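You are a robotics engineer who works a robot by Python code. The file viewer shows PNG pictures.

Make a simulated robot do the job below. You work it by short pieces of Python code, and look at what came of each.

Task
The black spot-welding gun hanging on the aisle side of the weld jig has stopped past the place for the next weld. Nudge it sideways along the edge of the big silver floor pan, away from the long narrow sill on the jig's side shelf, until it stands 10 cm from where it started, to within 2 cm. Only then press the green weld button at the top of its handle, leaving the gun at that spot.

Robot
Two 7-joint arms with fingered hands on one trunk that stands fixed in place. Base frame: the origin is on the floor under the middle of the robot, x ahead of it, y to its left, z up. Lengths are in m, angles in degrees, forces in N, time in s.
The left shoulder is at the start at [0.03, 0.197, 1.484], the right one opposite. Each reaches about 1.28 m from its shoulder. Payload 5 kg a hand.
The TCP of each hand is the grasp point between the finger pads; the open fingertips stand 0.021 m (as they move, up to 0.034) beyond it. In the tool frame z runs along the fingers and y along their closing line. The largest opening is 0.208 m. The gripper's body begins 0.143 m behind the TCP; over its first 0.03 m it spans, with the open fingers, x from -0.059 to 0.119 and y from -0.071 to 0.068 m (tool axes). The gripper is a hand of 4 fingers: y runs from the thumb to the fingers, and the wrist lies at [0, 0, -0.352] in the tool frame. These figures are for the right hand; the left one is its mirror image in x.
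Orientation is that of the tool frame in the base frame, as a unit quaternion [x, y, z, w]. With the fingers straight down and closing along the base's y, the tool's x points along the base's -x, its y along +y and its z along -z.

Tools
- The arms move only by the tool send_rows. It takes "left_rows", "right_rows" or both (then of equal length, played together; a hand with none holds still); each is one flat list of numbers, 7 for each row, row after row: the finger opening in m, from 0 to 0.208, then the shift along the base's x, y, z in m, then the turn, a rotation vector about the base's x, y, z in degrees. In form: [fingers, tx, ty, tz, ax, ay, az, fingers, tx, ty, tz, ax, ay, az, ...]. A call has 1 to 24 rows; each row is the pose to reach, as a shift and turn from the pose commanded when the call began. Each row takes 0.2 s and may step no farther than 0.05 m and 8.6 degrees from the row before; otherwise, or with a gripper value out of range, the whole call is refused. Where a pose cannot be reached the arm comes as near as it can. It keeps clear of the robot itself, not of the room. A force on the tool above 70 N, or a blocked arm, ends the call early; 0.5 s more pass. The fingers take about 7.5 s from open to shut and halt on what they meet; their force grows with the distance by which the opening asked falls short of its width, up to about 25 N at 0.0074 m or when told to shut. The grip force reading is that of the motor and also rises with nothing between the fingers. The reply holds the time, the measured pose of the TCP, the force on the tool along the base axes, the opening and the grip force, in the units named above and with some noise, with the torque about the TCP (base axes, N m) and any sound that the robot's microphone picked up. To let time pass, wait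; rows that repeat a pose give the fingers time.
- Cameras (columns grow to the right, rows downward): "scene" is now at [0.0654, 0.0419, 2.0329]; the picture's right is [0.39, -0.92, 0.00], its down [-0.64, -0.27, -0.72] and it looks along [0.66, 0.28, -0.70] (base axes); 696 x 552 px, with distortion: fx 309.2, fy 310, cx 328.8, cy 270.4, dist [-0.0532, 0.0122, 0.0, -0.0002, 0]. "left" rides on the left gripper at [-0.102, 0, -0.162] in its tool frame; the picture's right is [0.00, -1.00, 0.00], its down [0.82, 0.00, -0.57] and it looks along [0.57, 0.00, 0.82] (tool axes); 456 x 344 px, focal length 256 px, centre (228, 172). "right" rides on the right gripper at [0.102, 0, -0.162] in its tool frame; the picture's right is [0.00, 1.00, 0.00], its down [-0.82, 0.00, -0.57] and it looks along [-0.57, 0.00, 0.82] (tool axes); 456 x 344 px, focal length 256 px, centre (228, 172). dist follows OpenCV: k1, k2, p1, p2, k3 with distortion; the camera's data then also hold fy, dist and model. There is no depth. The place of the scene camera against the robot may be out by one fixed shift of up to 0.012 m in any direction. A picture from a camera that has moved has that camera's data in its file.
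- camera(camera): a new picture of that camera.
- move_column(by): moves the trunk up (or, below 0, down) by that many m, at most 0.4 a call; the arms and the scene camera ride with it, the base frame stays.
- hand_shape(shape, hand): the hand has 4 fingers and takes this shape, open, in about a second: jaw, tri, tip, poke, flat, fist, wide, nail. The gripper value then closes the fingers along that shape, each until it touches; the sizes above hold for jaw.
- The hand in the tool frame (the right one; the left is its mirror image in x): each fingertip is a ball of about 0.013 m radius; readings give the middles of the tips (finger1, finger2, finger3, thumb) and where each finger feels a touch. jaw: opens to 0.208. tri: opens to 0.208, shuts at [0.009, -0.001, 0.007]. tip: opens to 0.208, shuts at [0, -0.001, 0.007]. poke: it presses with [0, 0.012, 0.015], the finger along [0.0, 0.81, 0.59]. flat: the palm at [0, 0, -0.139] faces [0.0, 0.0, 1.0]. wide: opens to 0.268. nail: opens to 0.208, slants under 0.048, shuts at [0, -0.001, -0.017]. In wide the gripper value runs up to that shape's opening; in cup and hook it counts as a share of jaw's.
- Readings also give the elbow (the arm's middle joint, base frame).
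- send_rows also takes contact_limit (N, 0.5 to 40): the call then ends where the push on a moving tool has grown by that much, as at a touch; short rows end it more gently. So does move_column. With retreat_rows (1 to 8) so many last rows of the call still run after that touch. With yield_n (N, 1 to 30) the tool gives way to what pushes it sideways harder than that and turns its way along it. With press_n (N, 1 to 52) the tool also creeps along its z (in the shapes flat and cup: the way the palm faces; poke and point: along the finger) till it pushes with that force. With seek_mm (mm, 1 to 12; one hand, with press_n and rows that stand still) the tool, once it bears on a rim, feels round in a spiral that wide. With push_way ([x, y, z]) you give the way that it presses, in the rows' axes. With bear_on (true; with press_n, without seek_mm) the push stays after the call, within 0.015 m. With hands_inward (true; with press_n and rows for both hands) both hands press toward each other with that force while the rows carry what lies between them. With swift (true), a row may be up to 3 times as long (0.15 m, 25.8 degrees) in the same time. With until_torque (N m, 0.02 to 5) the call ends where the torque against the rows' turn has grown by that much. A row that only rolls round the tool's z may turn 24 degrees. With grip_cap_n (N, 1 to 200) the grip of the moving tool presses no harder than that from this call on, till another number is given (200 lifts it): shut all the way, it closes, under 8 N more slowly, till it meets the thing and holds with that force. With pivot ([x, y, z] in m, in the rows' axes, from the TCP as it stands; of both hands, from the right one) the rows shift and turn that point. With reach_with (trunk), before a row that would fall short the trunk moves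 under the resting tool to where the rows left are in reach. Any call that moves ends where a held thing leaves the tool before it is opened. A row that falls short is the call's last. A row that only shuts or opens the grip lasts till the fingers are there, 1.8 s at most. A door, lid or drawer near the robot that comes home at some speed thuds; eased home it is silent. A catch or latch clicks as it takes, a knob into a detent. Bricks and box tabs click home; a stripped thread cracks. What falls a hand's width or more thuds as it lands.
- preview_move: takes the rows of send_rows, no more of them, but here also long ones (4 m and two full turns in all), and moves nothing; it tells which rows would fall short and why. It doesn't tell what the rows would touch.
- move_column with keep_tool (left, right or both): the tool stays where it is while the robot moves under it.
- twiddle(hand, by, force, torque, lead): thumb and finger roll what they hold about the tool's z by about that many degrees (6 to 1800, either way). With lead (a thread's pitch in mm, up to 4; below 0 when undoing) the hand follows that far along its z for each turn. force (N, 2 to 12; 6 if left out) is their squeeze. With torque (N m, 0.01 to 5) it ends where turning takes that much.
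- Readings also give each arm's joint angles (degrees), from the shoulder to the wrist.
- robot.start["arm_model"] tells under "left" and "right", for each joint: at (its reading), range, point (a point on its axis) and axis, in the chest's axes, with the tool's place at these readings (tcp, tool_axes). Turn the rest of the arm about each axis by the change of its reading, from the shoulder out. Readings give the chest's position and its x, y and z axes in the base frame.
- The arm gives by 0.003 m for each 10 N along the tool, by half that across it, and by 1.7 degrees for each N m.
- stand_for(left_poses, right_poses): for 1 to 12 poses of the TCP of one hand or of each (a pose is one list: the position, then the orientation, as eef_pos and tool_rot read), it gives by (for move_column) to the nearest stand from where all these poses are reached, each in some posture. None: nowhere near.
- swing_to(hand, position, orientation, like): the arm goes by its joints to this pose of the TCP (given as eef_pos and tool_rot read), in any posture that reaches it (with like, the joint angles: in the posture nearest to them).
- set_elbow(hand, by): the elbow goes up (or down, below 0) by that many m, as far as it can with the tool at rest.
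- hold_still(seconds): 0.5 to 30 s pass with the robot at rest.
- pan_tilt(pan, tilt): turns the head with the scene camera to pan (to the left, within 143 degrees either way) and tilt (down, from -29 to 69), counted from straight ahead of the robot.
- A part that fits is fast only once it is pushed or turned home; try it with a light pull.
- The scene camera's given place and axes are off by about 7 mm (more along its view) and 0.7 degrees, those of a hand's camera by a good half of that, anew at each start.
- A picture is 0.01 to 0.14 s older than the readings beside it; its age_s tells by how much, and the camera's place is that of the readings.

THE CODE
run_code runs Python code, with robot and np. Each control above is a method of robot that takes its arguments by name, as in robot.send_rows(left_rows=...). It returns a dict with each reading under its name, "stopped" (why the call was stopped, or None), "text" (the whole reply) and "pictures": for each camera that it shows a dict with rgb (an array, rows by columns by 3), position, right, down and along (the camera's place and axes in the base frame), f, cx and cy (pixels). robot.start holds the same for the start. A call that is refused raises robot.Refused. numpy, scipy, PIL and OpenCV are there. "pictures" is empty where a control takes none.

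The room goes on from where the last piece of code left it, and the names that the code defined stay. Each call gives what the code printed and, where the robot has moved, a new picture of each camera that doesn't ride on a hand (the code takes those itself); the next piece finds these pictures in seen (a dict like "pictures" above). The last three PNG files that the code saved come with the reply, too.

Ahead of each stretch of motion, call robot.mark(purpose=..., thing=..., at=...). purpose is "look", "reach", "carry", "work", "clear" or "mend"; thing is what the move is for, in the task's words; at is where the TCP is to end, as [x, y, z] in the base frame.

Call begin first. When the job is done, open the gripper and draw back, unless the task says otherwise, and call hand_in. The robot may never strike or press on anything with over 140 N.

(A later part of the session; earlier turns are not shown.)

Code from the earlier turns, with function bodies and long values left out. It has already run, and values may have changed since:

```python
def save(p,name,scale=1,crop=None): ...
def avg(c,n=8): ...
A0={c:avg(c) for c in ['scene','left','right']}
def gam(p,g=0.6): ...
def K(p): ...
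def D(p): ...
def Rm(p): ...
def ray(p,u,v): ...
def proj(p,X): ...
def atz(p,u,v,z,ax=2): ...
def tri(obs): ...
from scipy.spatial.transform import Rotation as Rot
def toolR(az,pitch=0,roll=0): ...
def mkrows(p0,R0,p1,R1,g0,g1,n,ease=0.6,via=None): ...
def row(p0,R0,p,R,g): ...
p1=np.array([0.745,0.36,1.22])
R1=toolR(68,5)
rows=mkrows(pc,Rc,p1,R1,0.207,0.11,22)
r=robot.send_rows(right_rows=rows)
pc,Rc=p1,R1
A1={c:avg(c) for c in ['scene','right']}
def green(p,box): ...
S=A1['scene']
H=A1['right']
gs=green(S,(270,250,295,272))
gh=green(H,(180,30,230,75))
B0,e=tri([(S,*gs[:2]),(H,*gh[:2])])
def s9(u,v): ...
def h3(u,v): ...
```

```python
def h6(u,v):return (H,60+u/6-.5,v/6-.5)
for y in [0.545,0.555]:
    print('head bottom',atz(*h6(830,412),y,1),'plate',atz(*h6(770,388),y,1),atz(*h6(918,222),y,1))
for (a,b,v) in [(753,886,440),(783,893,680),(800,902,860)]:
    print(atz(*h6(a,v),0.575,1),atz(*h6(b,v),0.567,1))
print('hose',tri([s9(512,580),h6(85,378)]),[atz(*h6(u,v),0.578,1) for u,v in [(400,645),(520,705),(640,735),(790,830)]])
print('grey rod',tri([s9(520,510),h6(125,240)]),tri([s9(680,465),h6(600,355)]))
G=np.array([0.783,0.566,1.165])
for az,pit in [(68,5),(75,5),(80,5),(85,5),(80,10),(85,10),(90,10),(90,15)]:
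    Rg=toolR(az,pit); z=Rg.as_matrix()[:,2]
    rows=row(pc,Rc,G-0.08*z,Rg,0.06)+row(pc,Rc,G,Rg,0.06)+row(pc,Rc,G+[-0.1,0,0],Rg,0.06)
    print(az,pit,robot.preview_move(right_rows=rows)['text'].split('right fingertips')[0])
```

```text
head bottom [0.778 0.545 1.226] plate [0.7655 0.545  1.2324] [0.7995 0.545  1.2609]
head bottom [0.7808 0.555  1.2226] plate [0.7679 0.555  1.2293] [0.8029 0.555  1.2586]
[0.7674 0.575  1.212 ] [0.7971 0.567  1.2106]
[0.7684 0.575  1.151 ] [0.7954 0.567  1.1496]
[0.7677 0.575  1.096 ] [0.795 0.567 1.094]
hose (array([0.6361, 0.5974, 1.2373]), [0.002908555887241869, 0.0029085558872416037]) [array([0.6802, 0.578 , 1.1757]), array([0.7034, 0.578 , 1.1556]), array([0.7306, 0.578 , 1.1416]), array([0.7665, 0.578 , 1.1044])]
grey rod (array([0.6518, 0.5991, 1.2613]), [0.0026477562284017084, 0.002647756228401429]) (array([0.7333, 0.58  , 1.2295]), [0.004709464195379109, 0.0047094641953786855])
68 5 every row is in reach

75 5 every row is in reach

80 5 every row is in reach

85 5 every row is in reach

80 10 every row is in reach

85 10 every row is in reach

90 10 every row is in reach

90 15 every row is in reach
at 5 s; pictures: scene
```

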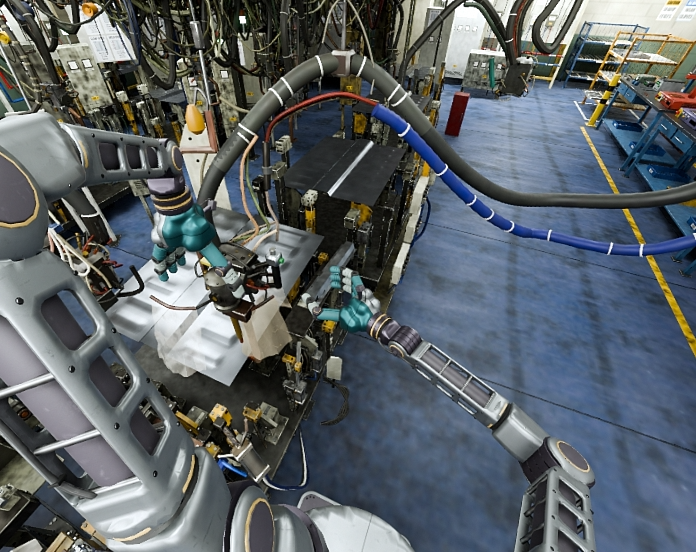

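```python
Rg=toolR(85,5); zt=Rg.as_matrix()[:,2]
G=np.array([0.783,0.566,1.164])
p1=G-0.075*zt
rows=mkrows(pc,Rc,p1,Rg,0.11,0.056,10)
robot.mark(purpose='reach',thing='handle of the black spot-welding gun',at=G.tolist())
r=robot.send_rows(right_rows=rows);print('\n'.join(l for l in r['text'].split('\n') if not l.startswith('left')))
pc,Rc=p1,Rg
A2={c:avg(c) for c in ['scene','right']}
H2=A2['right']
save(gam(H2,0.7),'r.png',3)
save(gam(A2['scene'],0.6),'s.png',9,(220,220,340,340))
print(proj(H2,[[0.782,0.571,1.095],[0.782,0.571,1.164],[0.782,0.571,1.22],B0])*3+1.5)
```

```text
t: 8.3
right_eef_pos: [0.7746, 0.4899, 1.1716]
right_tool_rot: [0.545, 0.498, 0.497, -0.455]
right_wrist_force: [0.8, -0.3, 0.3]
right_ft_torque: [-0.07, 0.01, 0.05]
right_finger_gap: 0.0553
right_finger_force: 0.0
right_shape: jaw
right_fingertips: [[0.0369, 0.0409, 0.008], [0.0003, 0.0409, 0.0077], [-0.0372, 0.0412, 0.0074], [0.0, -0.0424, 0.0062]]
right_joint angles: [2.0, 93.0, 36.4, 62.7, 55.5, 35.7, -50.6]
right_elbow: [0.5042, -0.1675, 1.4277]
right joints allow a turn about the tool's z of: [230.0, -170.0]
trunk travel left (down, up): [-0.336, 0.154]
chest position: [0.0061, 0.003, 1.4818]
chest axes: [[1.0, 0.0, -0.0038], [0.0, 1.0, -0.0024], [0.0038, 0.0024, 1.0]]
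head pan, tilt: [22.9, 44.1]
[[684.9573 512.828 ]
 [683.9235 355.2983]
 [682.7825 181.4241]
 [702.9199  97.26  ]]
at 8 s; pictures: scene, r.png, s.png
```

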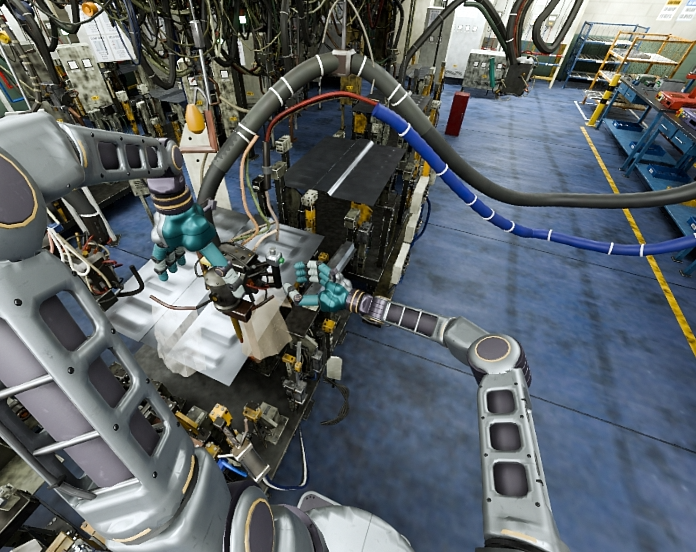

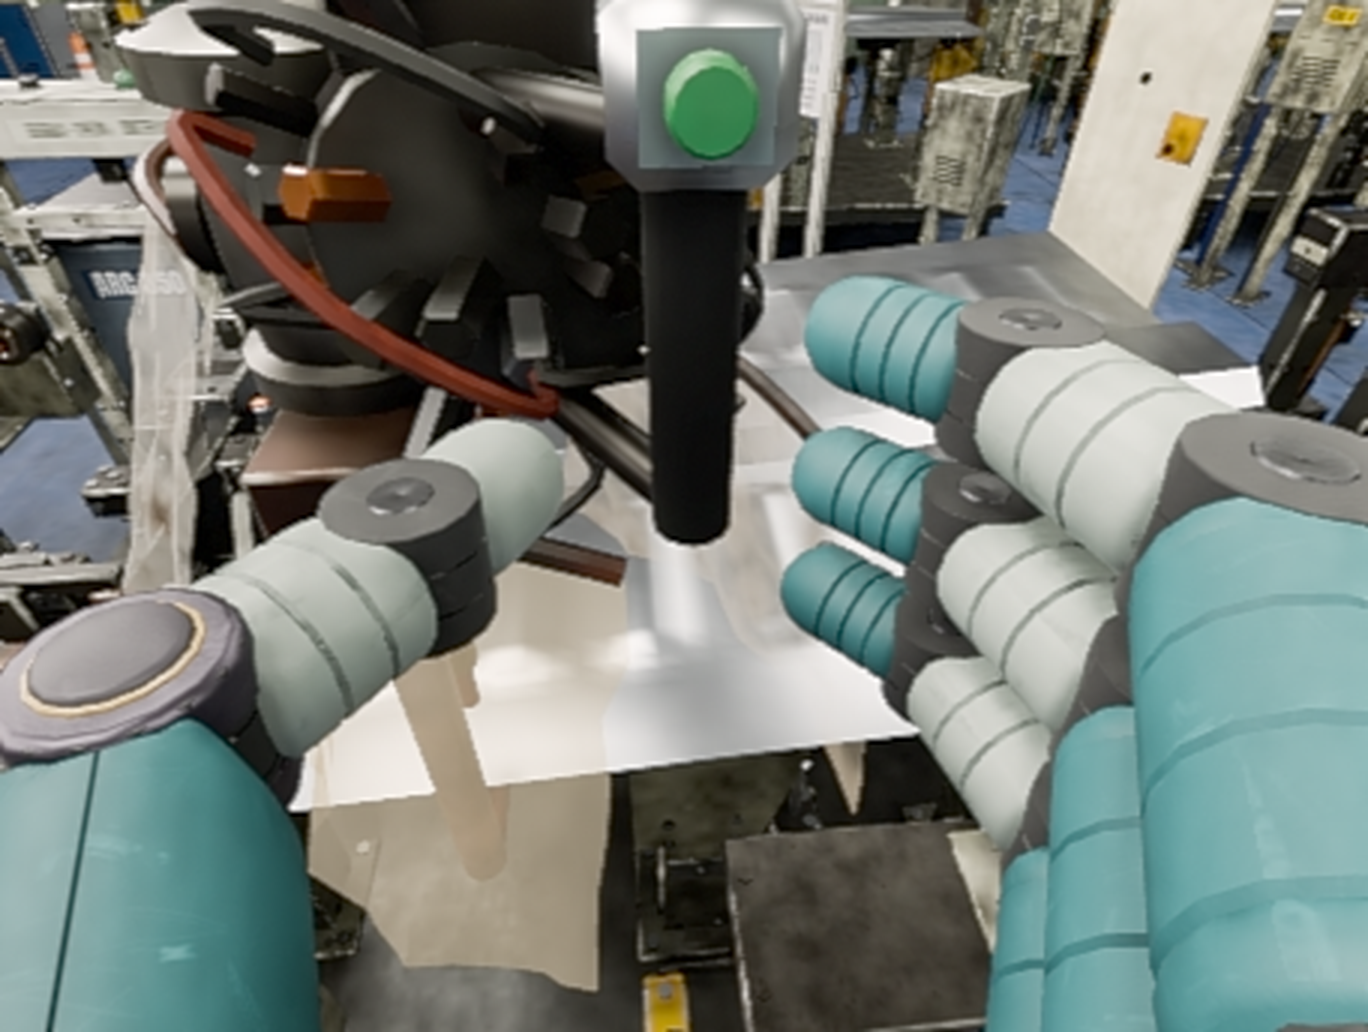

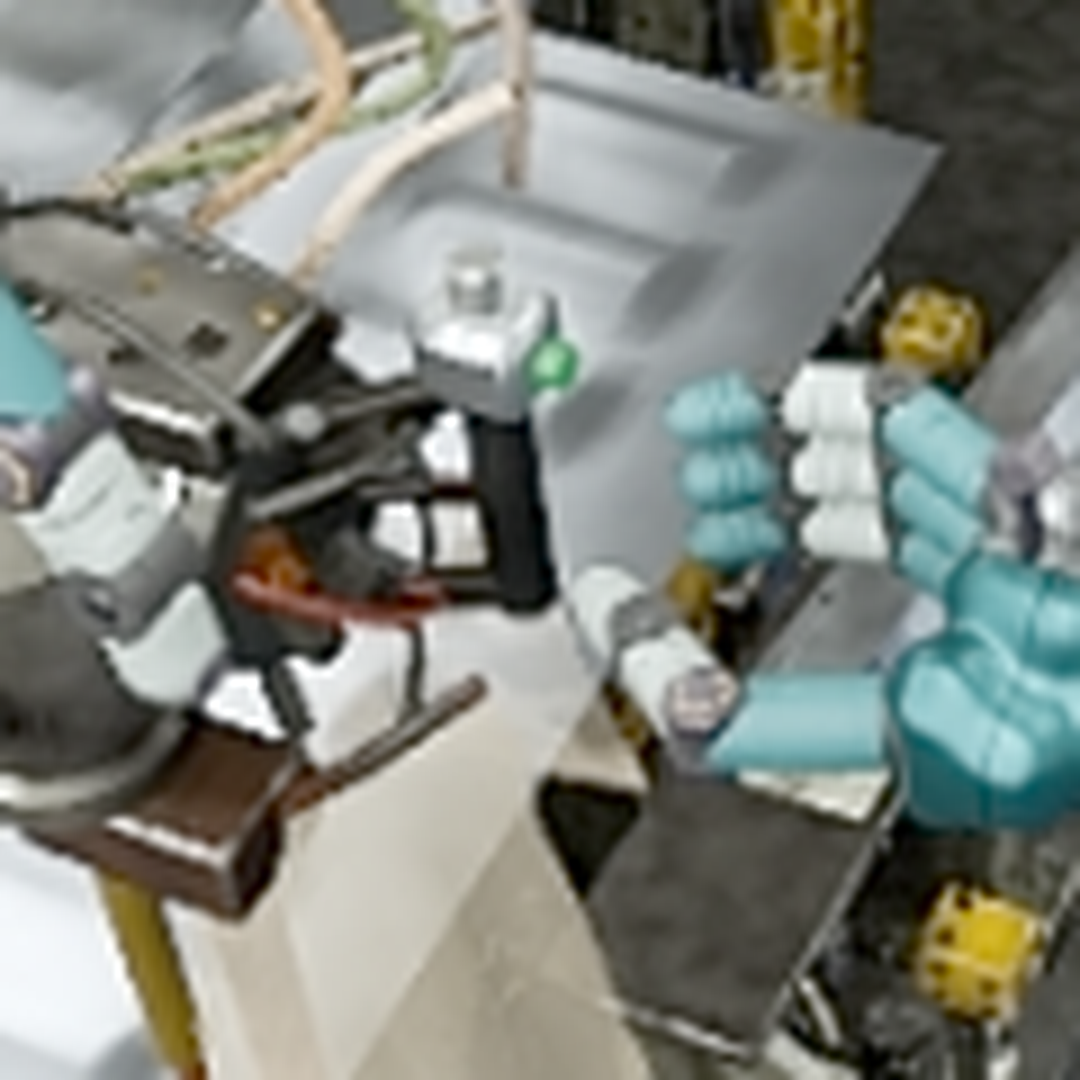

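```python
def k3(u,v):return (H2,u/3-.5,v/3-.5)
gh2=green(H2,(215,10,260,60));print(gh2)
print('button',tri([(H,*gh[:2]),(H2,*gh2[:2])]),tri([(S,*gs[:2]),(H2,*gh2[:2])]))
print('face',tri([h6(862,323),k3(712,112)]))
print('plate',tri([h6(770,388),k3(640,166)]),tri([h6(918,222),k3(782,28)]),tri([h6(763,237),k3(636,29)]))
print('bottom',tri([h3(605,433),k3(691,520)]))
print('hose end',tri([h3(498,370),k3(552,405)]))
print('orange',tri([h6(252,467),k3(297,195)]))
# check cameras against fingertips
Rt=Rot.from_quat(r['right_tool_rot']);tips=np.array(r['right_eef_pos'])+Rt.apply(r['right_fingertips'])
print(tips);print(proj(H2,tips)*3+1.5);print((proj(A2['scene'],tips)+.5-220)*9)
print(H2['position'])
```

```text
(np.float64(236.34945054945055), np.float64(34.05384615384615), np.int64(910))
button (array([0.7879, 0.5558, 1.2429]), [0.00033379578411587066, 0.00033379578411579623]) (array([0.7867, 0.5411, 1.2468]), [0.0006092001394949776, 0.0006092001394948634])
face (array([0.7873, 0.5476, 1.2427]), [0.0004325973115974592, 0.0004325973115971778])
plate (array([0.7695, 0.5615, 1.2272]), [3.4589827908723305e-05, 3.4589827908353646e-05]) (array([0.806 , 0.5625, 1.2577]), [0.0010296128061530415, 0.0010296128061526818]) (array([0.7693, 0.5527, 1.2597]), [0.0005908515238497063, 0.0005908515238499359])
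bottom (array([0.7841, 0.5791, 1.0859]), [0.0016348247847523764, 0.0016348247847525767])
hose end (array([0.7322, 0.6039, 1.1268]), [0.00038805533877710337, 0.00038805533877677014])
orange (array([0.6589, 0.6079, 1.2093]), [0.0004999707030538344, 0.000499970703053888])
[[0.8164 0.4975 1.2076]
 [0.816  0.4939 1.1712]
 [0.816  0.4902 1.1338]
 [0.7329 0.4998 1.1711]]
[[859.0485 330.3295]
 [841.4812 467.2089]
 [827.9616 580.7029]
 [517.3988 472.1779]]
[[686.3471 416.7527]
 [699.443  479.8032]
 [712.6899 541.4311]
 [596.7738 604.8111]]
[0.7623 0.3381 1.2886]
at 8 s; pictures: none, as the robot has not moved
```

```python
def show(r):
    print('stopped:',r['stopped']);print('\n'.join(l for l in r['text'].split('\n') if not l.startswith(('left_e','left_t','left_f','left_s','left_j','trunk','chest','head'))))
G=np.array([0.786,0.569,1.161])
rows=mkrows(pc,Rc,G,Rg,0.056,0.056,6)
r=robot.send_rows(right_rows=rows,contact_limit=5);show(r)
if not r['stopped']:
    pc=G
p=robot.camera(camera='right')['pictures']['right'];save(gam(p,0.7),'r.png',2.5)
p=avg('scene',4);save(gam(p,0.6),'s.png',9,(220,220,340,340))
```

```text
stopped: None
t: 11.9
left_wrist_force: [0.1, 0.0, 0.2]
right_eef_pos: [0.784, 0.5701, 1.1626]
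right_tool_rot: [0.544, 0.5, 0.496, -0.456]
right_wrist_force: [-0.6, 0.5, 0.0]
right_ft_torque: [0.03, 0.01, -0.05]
right_finger_gap: 0.0553
right_finger_force: 0.1
right_shape: jaw
right_fingertips: [[0.0369, 0.0409, 0.008], [0.0003, 0.0409, 0.0077], [-0.0372, 0.0412, 0.0074], [0.0, -0.0424, 0.0062]]
right_joint angles: [-7.2, 99.6, 35.4, 47.7, 54.4, 37.9, -44.2]
right_elbow: [0.4895, -0.0769, 1.4042]
right joints allow a turn about the tool's z of: [220.0, -160.0]
at 12 s; pictures: scene, r.png, s.png
```

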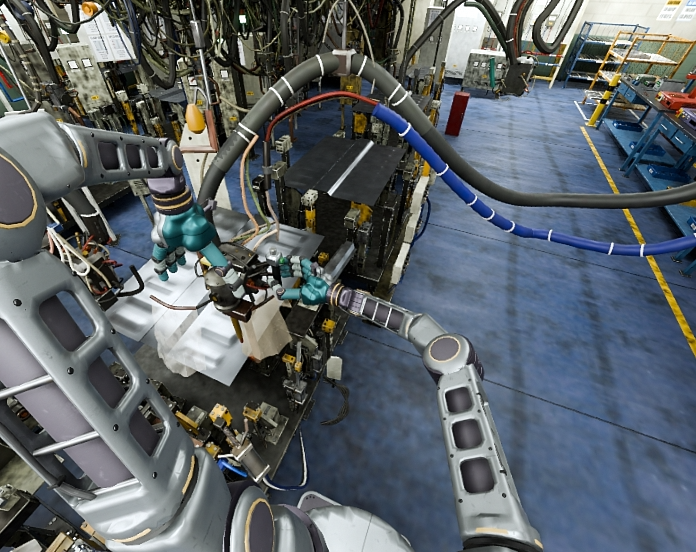

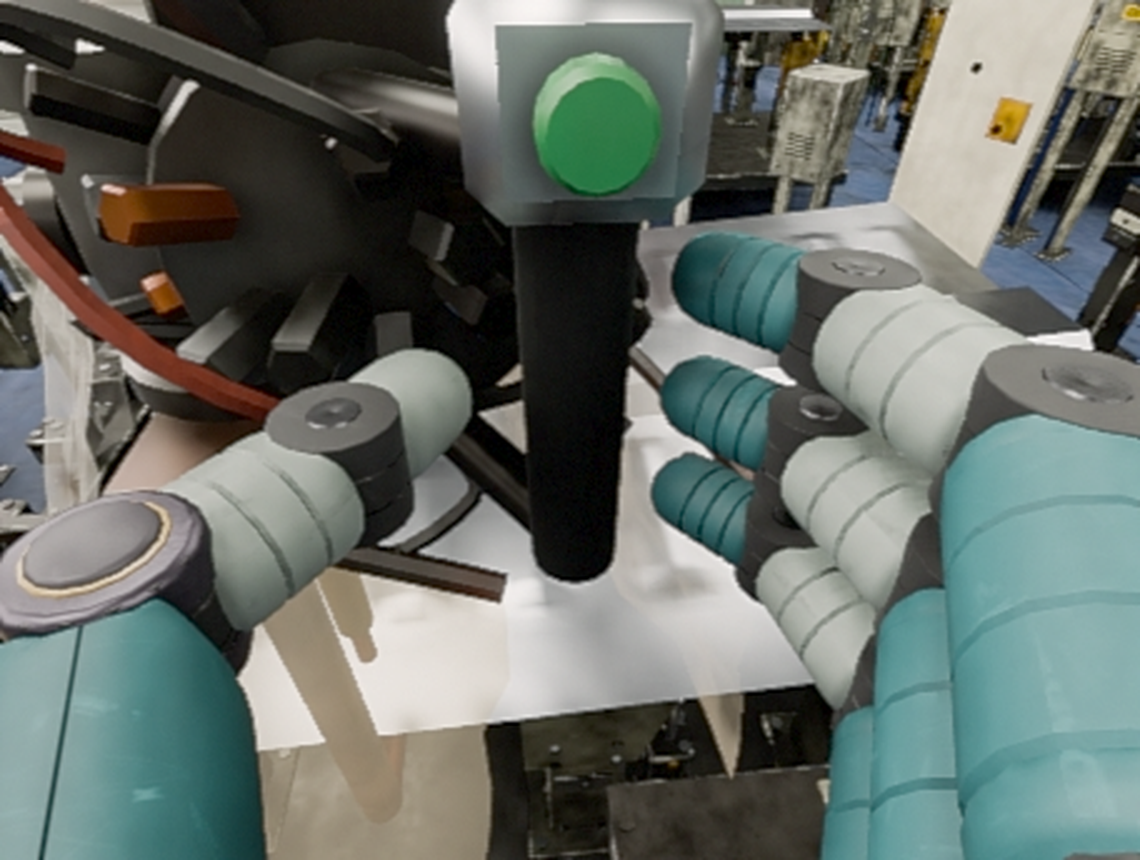

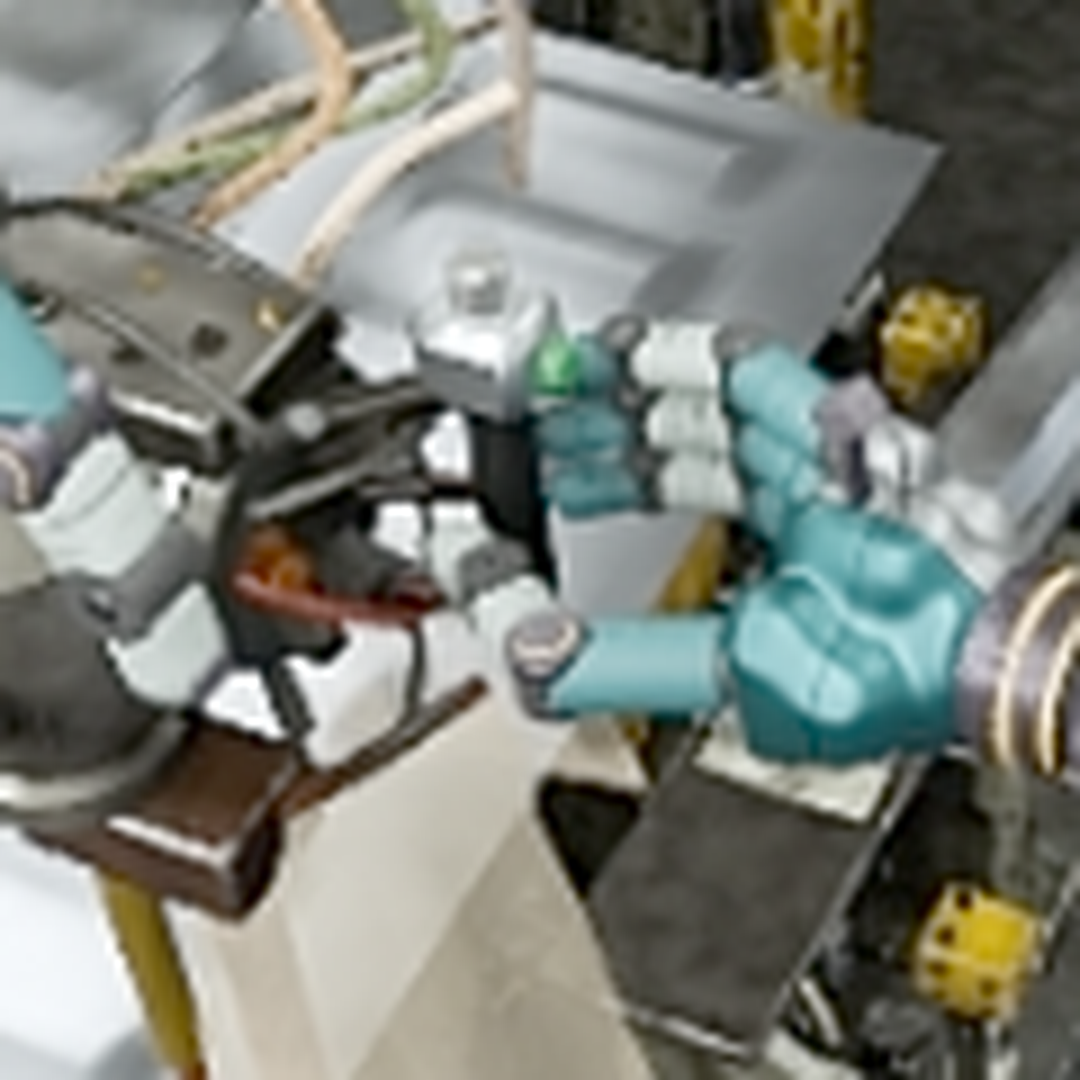

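```python
A3={c:avg(c) for c in ['scene','right','left']};H3=A3['right']
def m(u,v):return (H3,u/2.5-.5,v/2.5-.5)
print('face',tri([h6(862,323),k3(712,112),m(600,135)]))
print('plate',tri([h6(770,388),k3(640,166),m(505,200)]),tri([h6(918,222),k3(782,28),m(690,23)]),tri([h6(763,237),k3(636,29),m(496,25)]))
print('bottom',tri([h3(605,433),k3(691,520),m(573,548)]))
r=robot.send_rows(right_rows=[0.0,0,0,0,0,0,0]);show(r)
p=robot.camera(camera='right')['pictures']['right'];save(gam(p,0.7),'r.png',2.5)
```

```text
face (array([0.7881, 0.55  , 1.2419]), [0.0004083422827073979, 0.0007486915804681009, 0.0006982912760076674])
plate (array([0.769 , 0.558 , 1.2277]), [0.0007091838961388061, 0.0005370317594945414, 0.0010592799778816643]) (array([0.8066, 0.5625, 1.258 ]), [0.001558327462766709, 0.0006277786551746678, 0.0011840370847813059]) (array([0.7695, 0.5537, 1.2597]), [0.0007491447529622028, 0.0004653149077599692, 0.00033348628729793785])
bottom (array([0.7837, 0.5732, 1.0899]), [0.002440738709567904, 0.0010486121132439613, 0.0013999262538481208])
stopped: None
t: 13.9
left_wrist_force: [0.5, -0.4, 0.6]
left_mean force: [0.17, 0.11, 0.07]
right_eef_pos: [0.7849, 0.5683, 1.1632]
right_tool_rot: [0.545, 0.498, 0.498, -0.455]
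right_wrist_force: [2.2, 0.0, 0.6]
right_mean force: [1.07, 0.01, 0.34]
right_ft_torque: [0.06, 0.01, -0.11]
right_finger_gap: 0.0263
right_finger_force: 25.4
right_shape: jaw
right_fingertips: [[0.0374, 0.0278, 0.0076], [-0.0002, 0.0278, 0.008], [-0.0361, 0.0276, 0.008], [-0.0006, -0.0249, 0.0043]]
right_touch: [[0.0369, 0.0176, 0.0081], [0.0002, 0.0175, 0.0103], [-0.0368, 0.0184, 0.0106], [-0.0005, -0.013, 0.0082]]
right_joint angles: [-7.1, 99.5, 35.7, 48.0, 54.5, 37.5, -44.5]
right_elbow: [0.4864, -0.0787, 1.4058]
right joints allow a turn about the tool's z of: [220.0, -160.0]
at 14 s; pictures: scene, r.png
```

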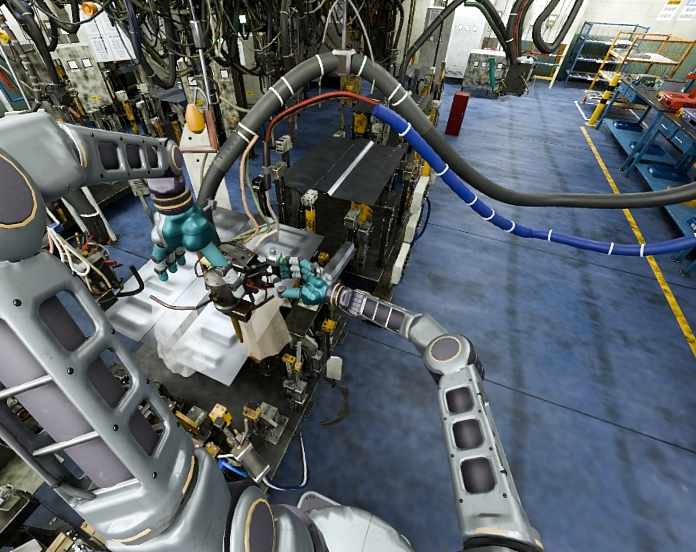

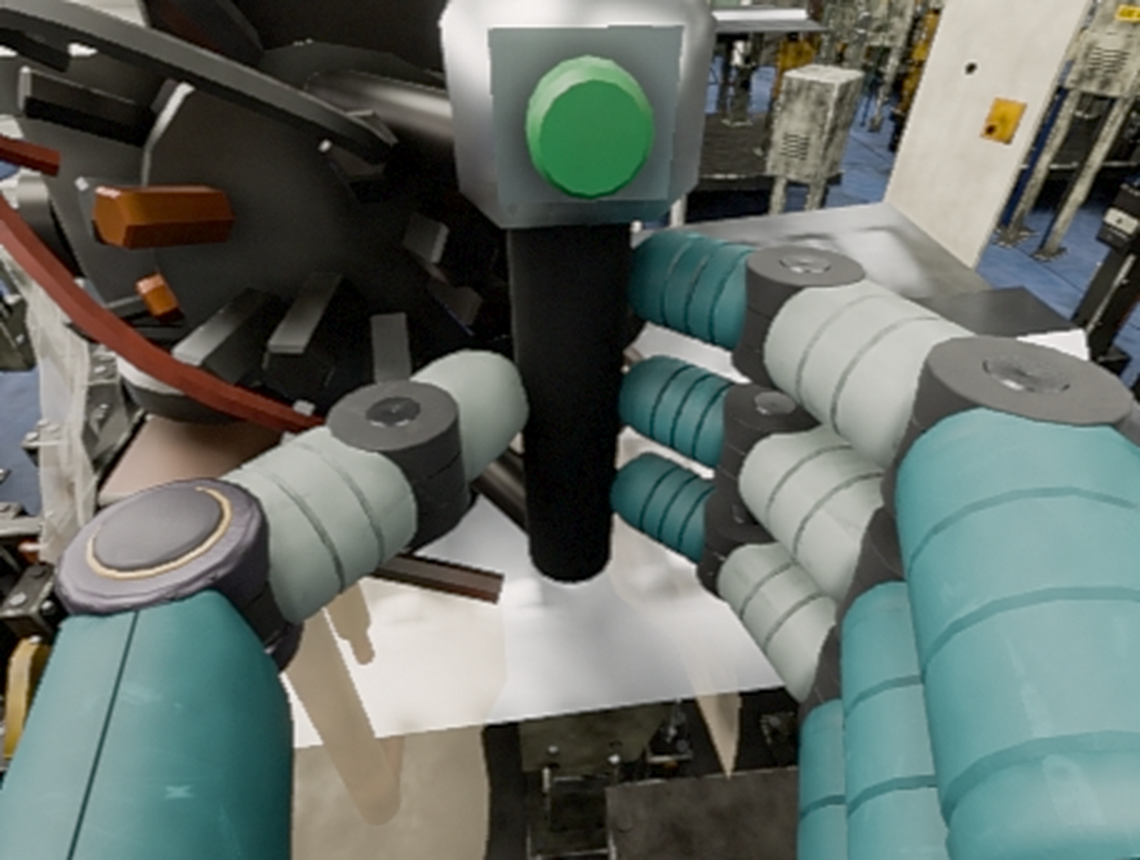

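```python
grip0=np.array(r['right_eef_pos'])
robot.mark(purpose='work',thing='black spot-welding gun',at=(G+[-0.1,0,0]).tolist())
p1=G+[-0.05,0,0]
rows=mkrows(pc,Rc,p1,Rg,0,0,10)
r=robot.send_rows(right_rows=rows,contact_limit=35);show(r)
if not r['stopped']: pc=p1
A4={c:avg(c,4) for c in ['scene','right','left']}
save(gam(A4['right'],0.7),'r.png',2.5)
def pair(a,b,name,sc,crop):
    x0,y0,x1,y1=crop
    q={'rgb':np.concatenate([gam(a,.7)['rgb'][y0:y1,x0:x1],gam(b,.7)['rgb'][y0:y1,x0:x1]],1)};save(q,name,sc)
pair(A3['scene'],A4['scene'],'s.png',3.2,(120,20,330,400))
pair(A3['left'],A4['left'],'l.png',2.5,(0,0,280,200))
```

```text
stopped: None
t: 16.6
left_wrist_force: [0.2, 0.6, 0.6]
right_eef_pos: [0.7361, 0.5673, 1.1625]
right_tool_rot: [0.546, 0.498, 0.498, -0.453]
right_wrist_force: [4.8, 1.2, 0.2]
right_ft_torque: [-0.08, 0.02, 0.01]
right_finger_gap: 0.0266
right_finger_force: 24.8
right_shape: jaw
right_fingertips: [[0.0371, 0.0296, 0.009], [0.0, 0.03, 0.009], [-0.0372, 0.0297, 0.0092], [-0.0004, -0.0225, 0.0039]]
right_touch: [[0.0378, 0.0198, 0.0099], [0.0, 0.0206, 0.0101], [-0.0366, 0.0191, 0.0117], [-0.0004, -0.0123, 0.0079]]
right_joint angles: [-1.8, 97.8, 40.8, 61.5, 57.1, 29.7, -54.7]
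right_elbow: [0.4995, -0.1223, 1.4037]
right joints allow a turn about the tool's z of: [230.0, -170.0]
at 17 s; pictures: scene, r.png, s.png, l.png
```

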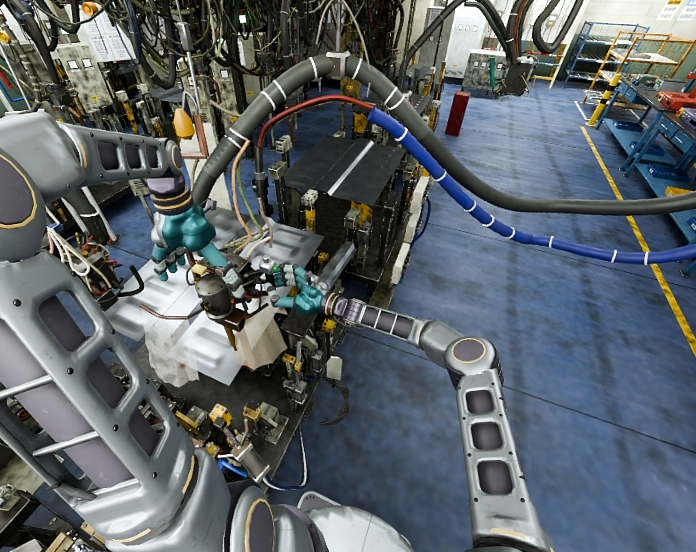

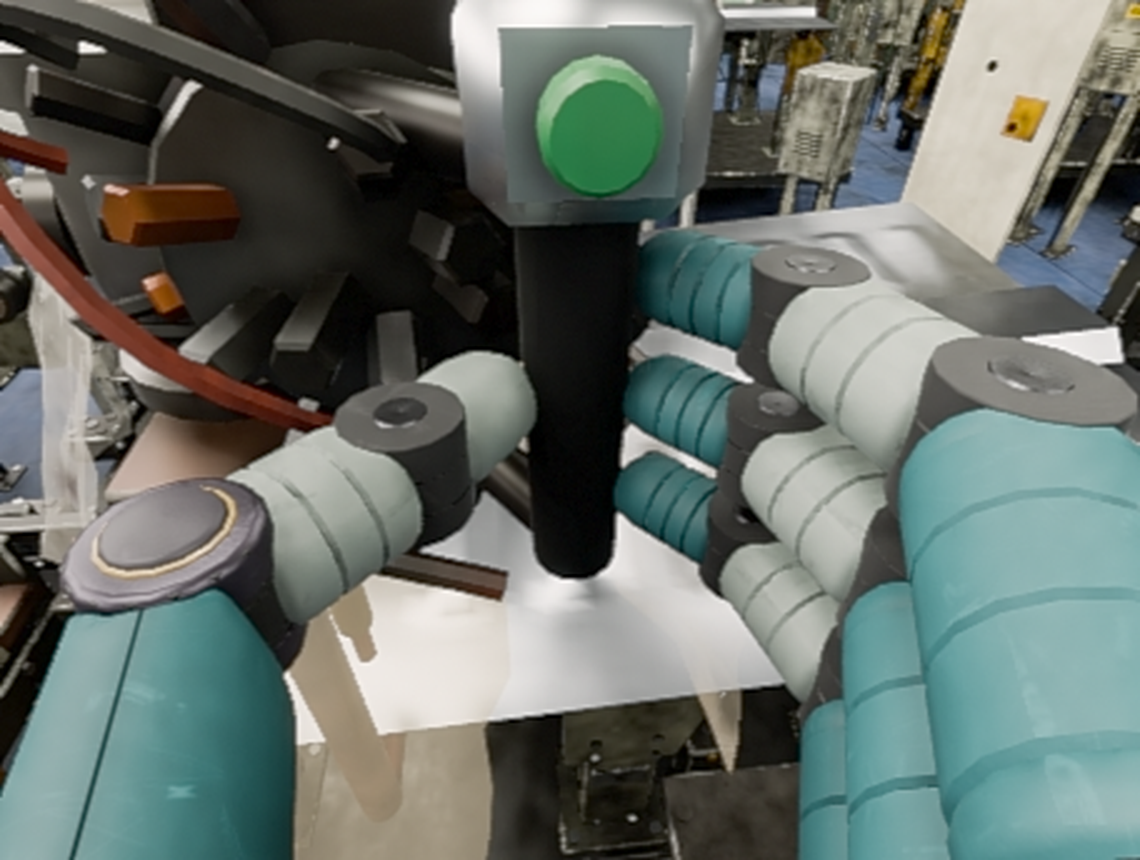

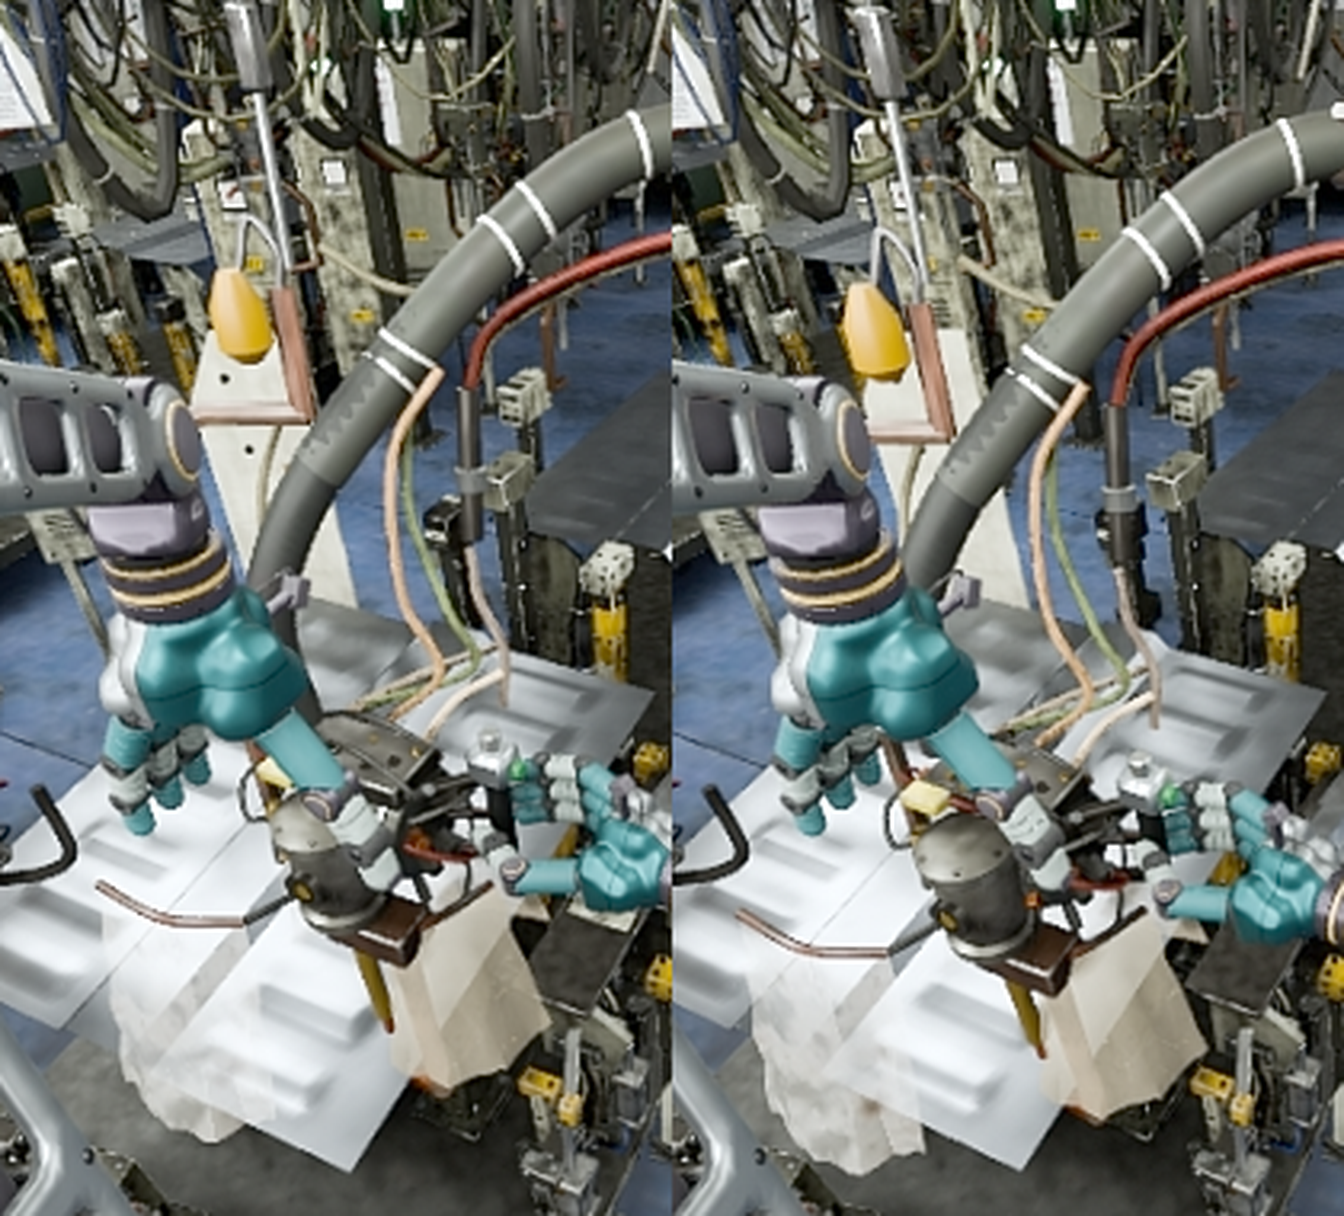

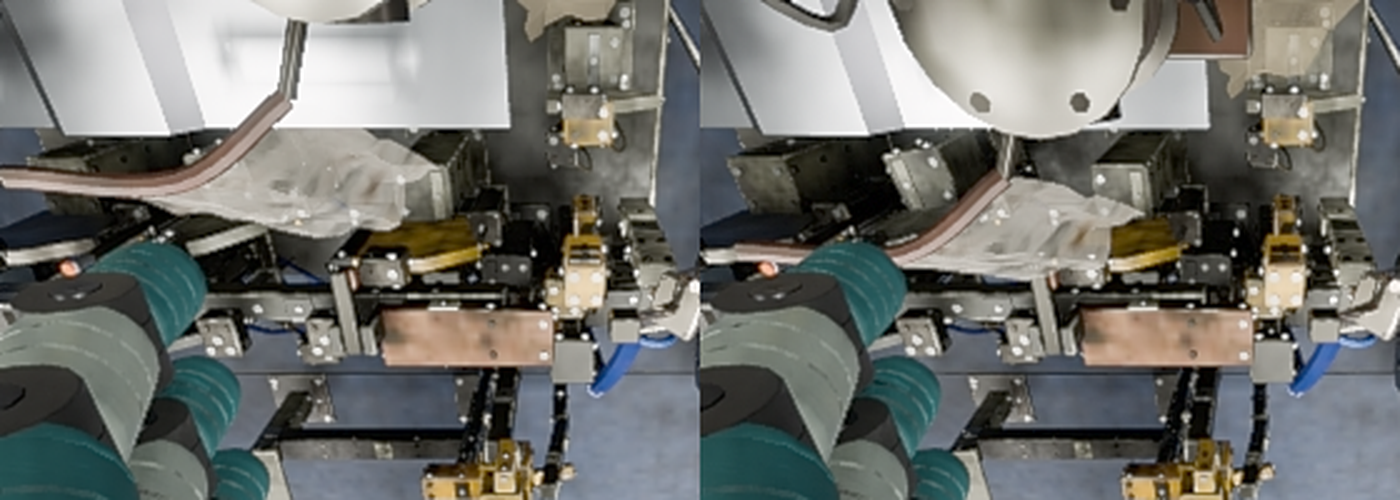

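```python
Sa=A3['scene'];Sb=dict(A4['scene']);Sb['position']=Sb['position']+[0.0475,0,0]
def pp(a,b):return tri([(Sa,120+a[0]/3.2-.5,20+a[1]/3.2-.5),(Sb,120+(b[0]-672)/3.2-.5,20+b[1]/3.2-.5)])
for n,a,b in [('hanger corner',(313,422),(951,441)),('yellow',(240,315),(876,332)),('sleeve',(258,92),(890,100)),('tie',(382,332),(1024,348)),('bar end',(99,885),(738,913)),('tip',(390,1029),(1042,1056)),('yellowblock',(272,772),(922,798))]:
    print(n,pp(a,b))
save(gam(A4['scene'],0.6),'s.png',7,(130,130,270,320))
```

```text
hanger corner (array([0.776 , 0.7105, 1.6423]), [0.0007161208942425754, 0.0007161208942429256])
yellow (array([0.802 , 0.7916, 1.7219]), [2.7981561710293515e-05, 2.7981561710506933e-05])
sleeve (array([0.8563, 0.758 , 1.8929]), [0.0005905625633072152, 0.0005905625633070647])
tie (array([0.8836, 0.6953, 1.6921]), [0.00023953811173684102, 0.00023953811173681814])
bar end (array([0.493 , 0.9458, 1.1701]), [0.0010973382700296098, 0.0010973382700300391])
tip (array([0.6213, 0.7054, 0.8336]), [0.00032347455335963424, 0.00032347455335974407])
yellowblock (array([0.7225, 0.8719, 1.1775]), [0.002075392722649018, 0.0020753927226497024])
at 17 s; pictures: s.png
```

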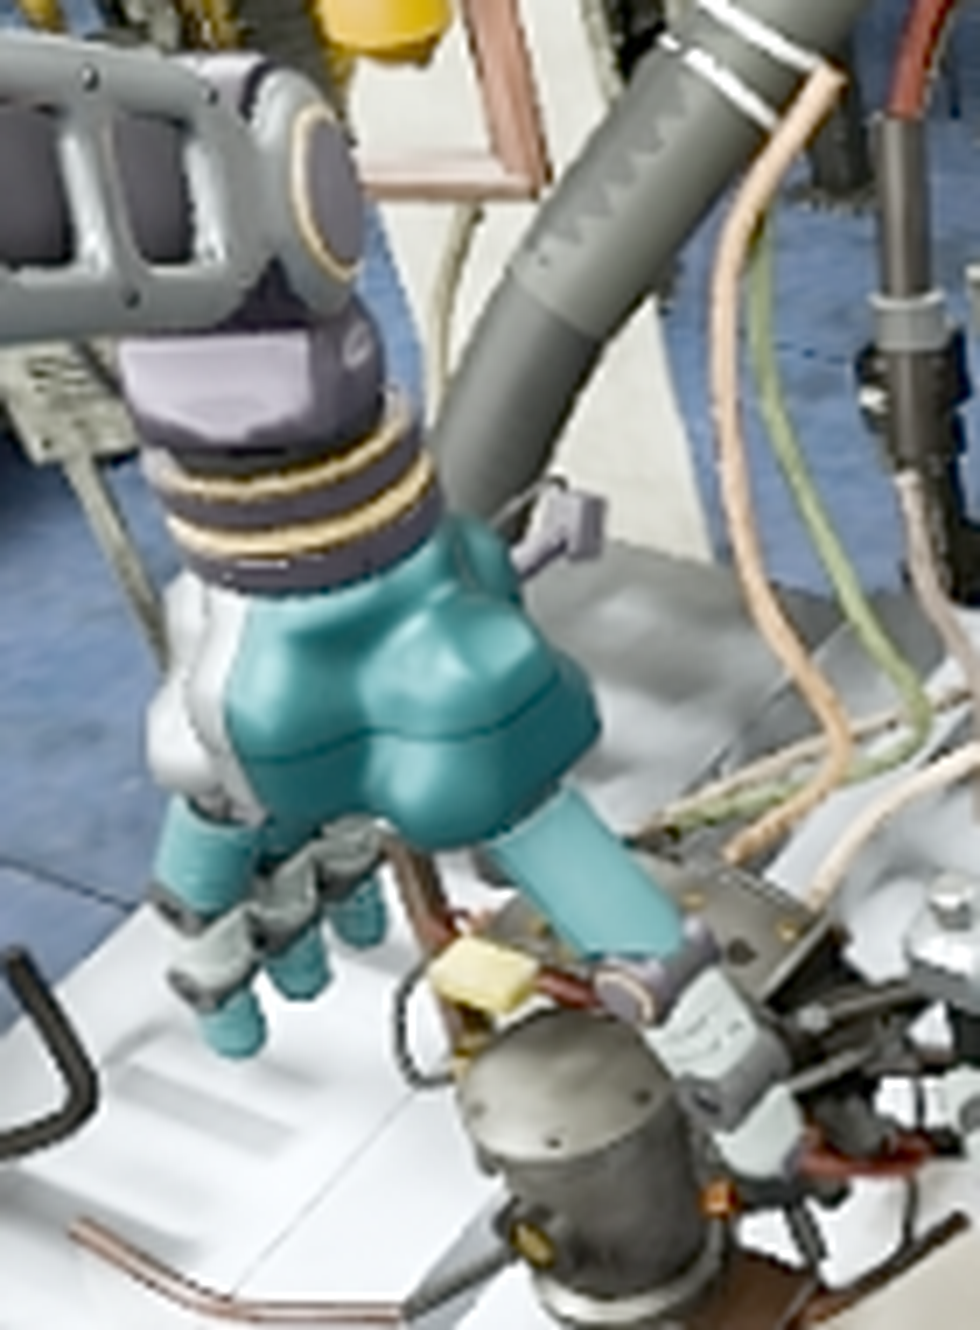

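```python
p1=G+[-0.1025,0,0]
robot.mark(purpose='work',thing='black spot-welding gun',at=p1.tolist())
rows=mkrows(pc,Rc,p1,Rg,0,0,11,ease=0.8)
r=robot.send_rows(right_rows=rows,contact_limit=25);show(r)
if not r['stopped']: pc=p1
A5={c:avg(c,6) for c in ['scene','right','left']}
save(gam(A5['right'],0.7),'r.png',2.5)
pair(A3['scene'],A5['scene'],'s.png',3.2,(120,20,330,420))
print(np.array(r['right_eef_pos'])-grip0)
def btn(p,box,y=0.55):
    g=green(p,box);return atz(p,g[0],g[1],y,1),g
print(btn(A3['right'],(200,10,290,90)),btn(A5['right'],(200,10,290,90)))
```

```text
stopped: None
t: 19.7
left_wrist_force: [0.3, -0.1, -0.4]
right_eef_pos: [0.6839, 0.5672, 1.1622]
right_tool_rot: [0.546, 0.498, 0.497, -0.454]
right_wrist_force: [3.4, -2.0, -0.3]
right_ft_torque: [-0.11, 0.0, 0.02]
right_finger_gap: 0.0256
right_finger_force: 25.3
right_shape: jaw
right_fingertips: [[0.0367, 0.03, 0.0093], [-0.0003, 0.0289, 0.009], [-0.0372, 0.028, 0.0081], [-0.0006, -0.0238, 0.0045]]
right_touch: [[0.0369, 0.0188, 0.0087], [-0.0002, 0.0199, 0.0102], [-0.0357, 0.0183, 0.0114], [0.0, -0.0117, 0.0083]]
right_joint angles: [3.6, 98.9, 46.7, 72.4, 59.1, 21.9, -64.7]
right_elbow: [0.4977, -0.1602, 1.3871]
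right joints allow a turn about the tool's z of: [240.0, -180.0]
[-0.101  -0.0011 -0.001 ]
(array([0.7879, 0.55  , 1.2435]), (np.float64(237.95555555555555), np.float64(49.48888888888889), np.int64(2250))) (array([0.6858, 0.55  , 1.2423]), (np.float64(237.43401360544217), np.float64(49.53378684807256), np.int64(2205)))
at 20 s; pictures: scene, r.png, s.png
```

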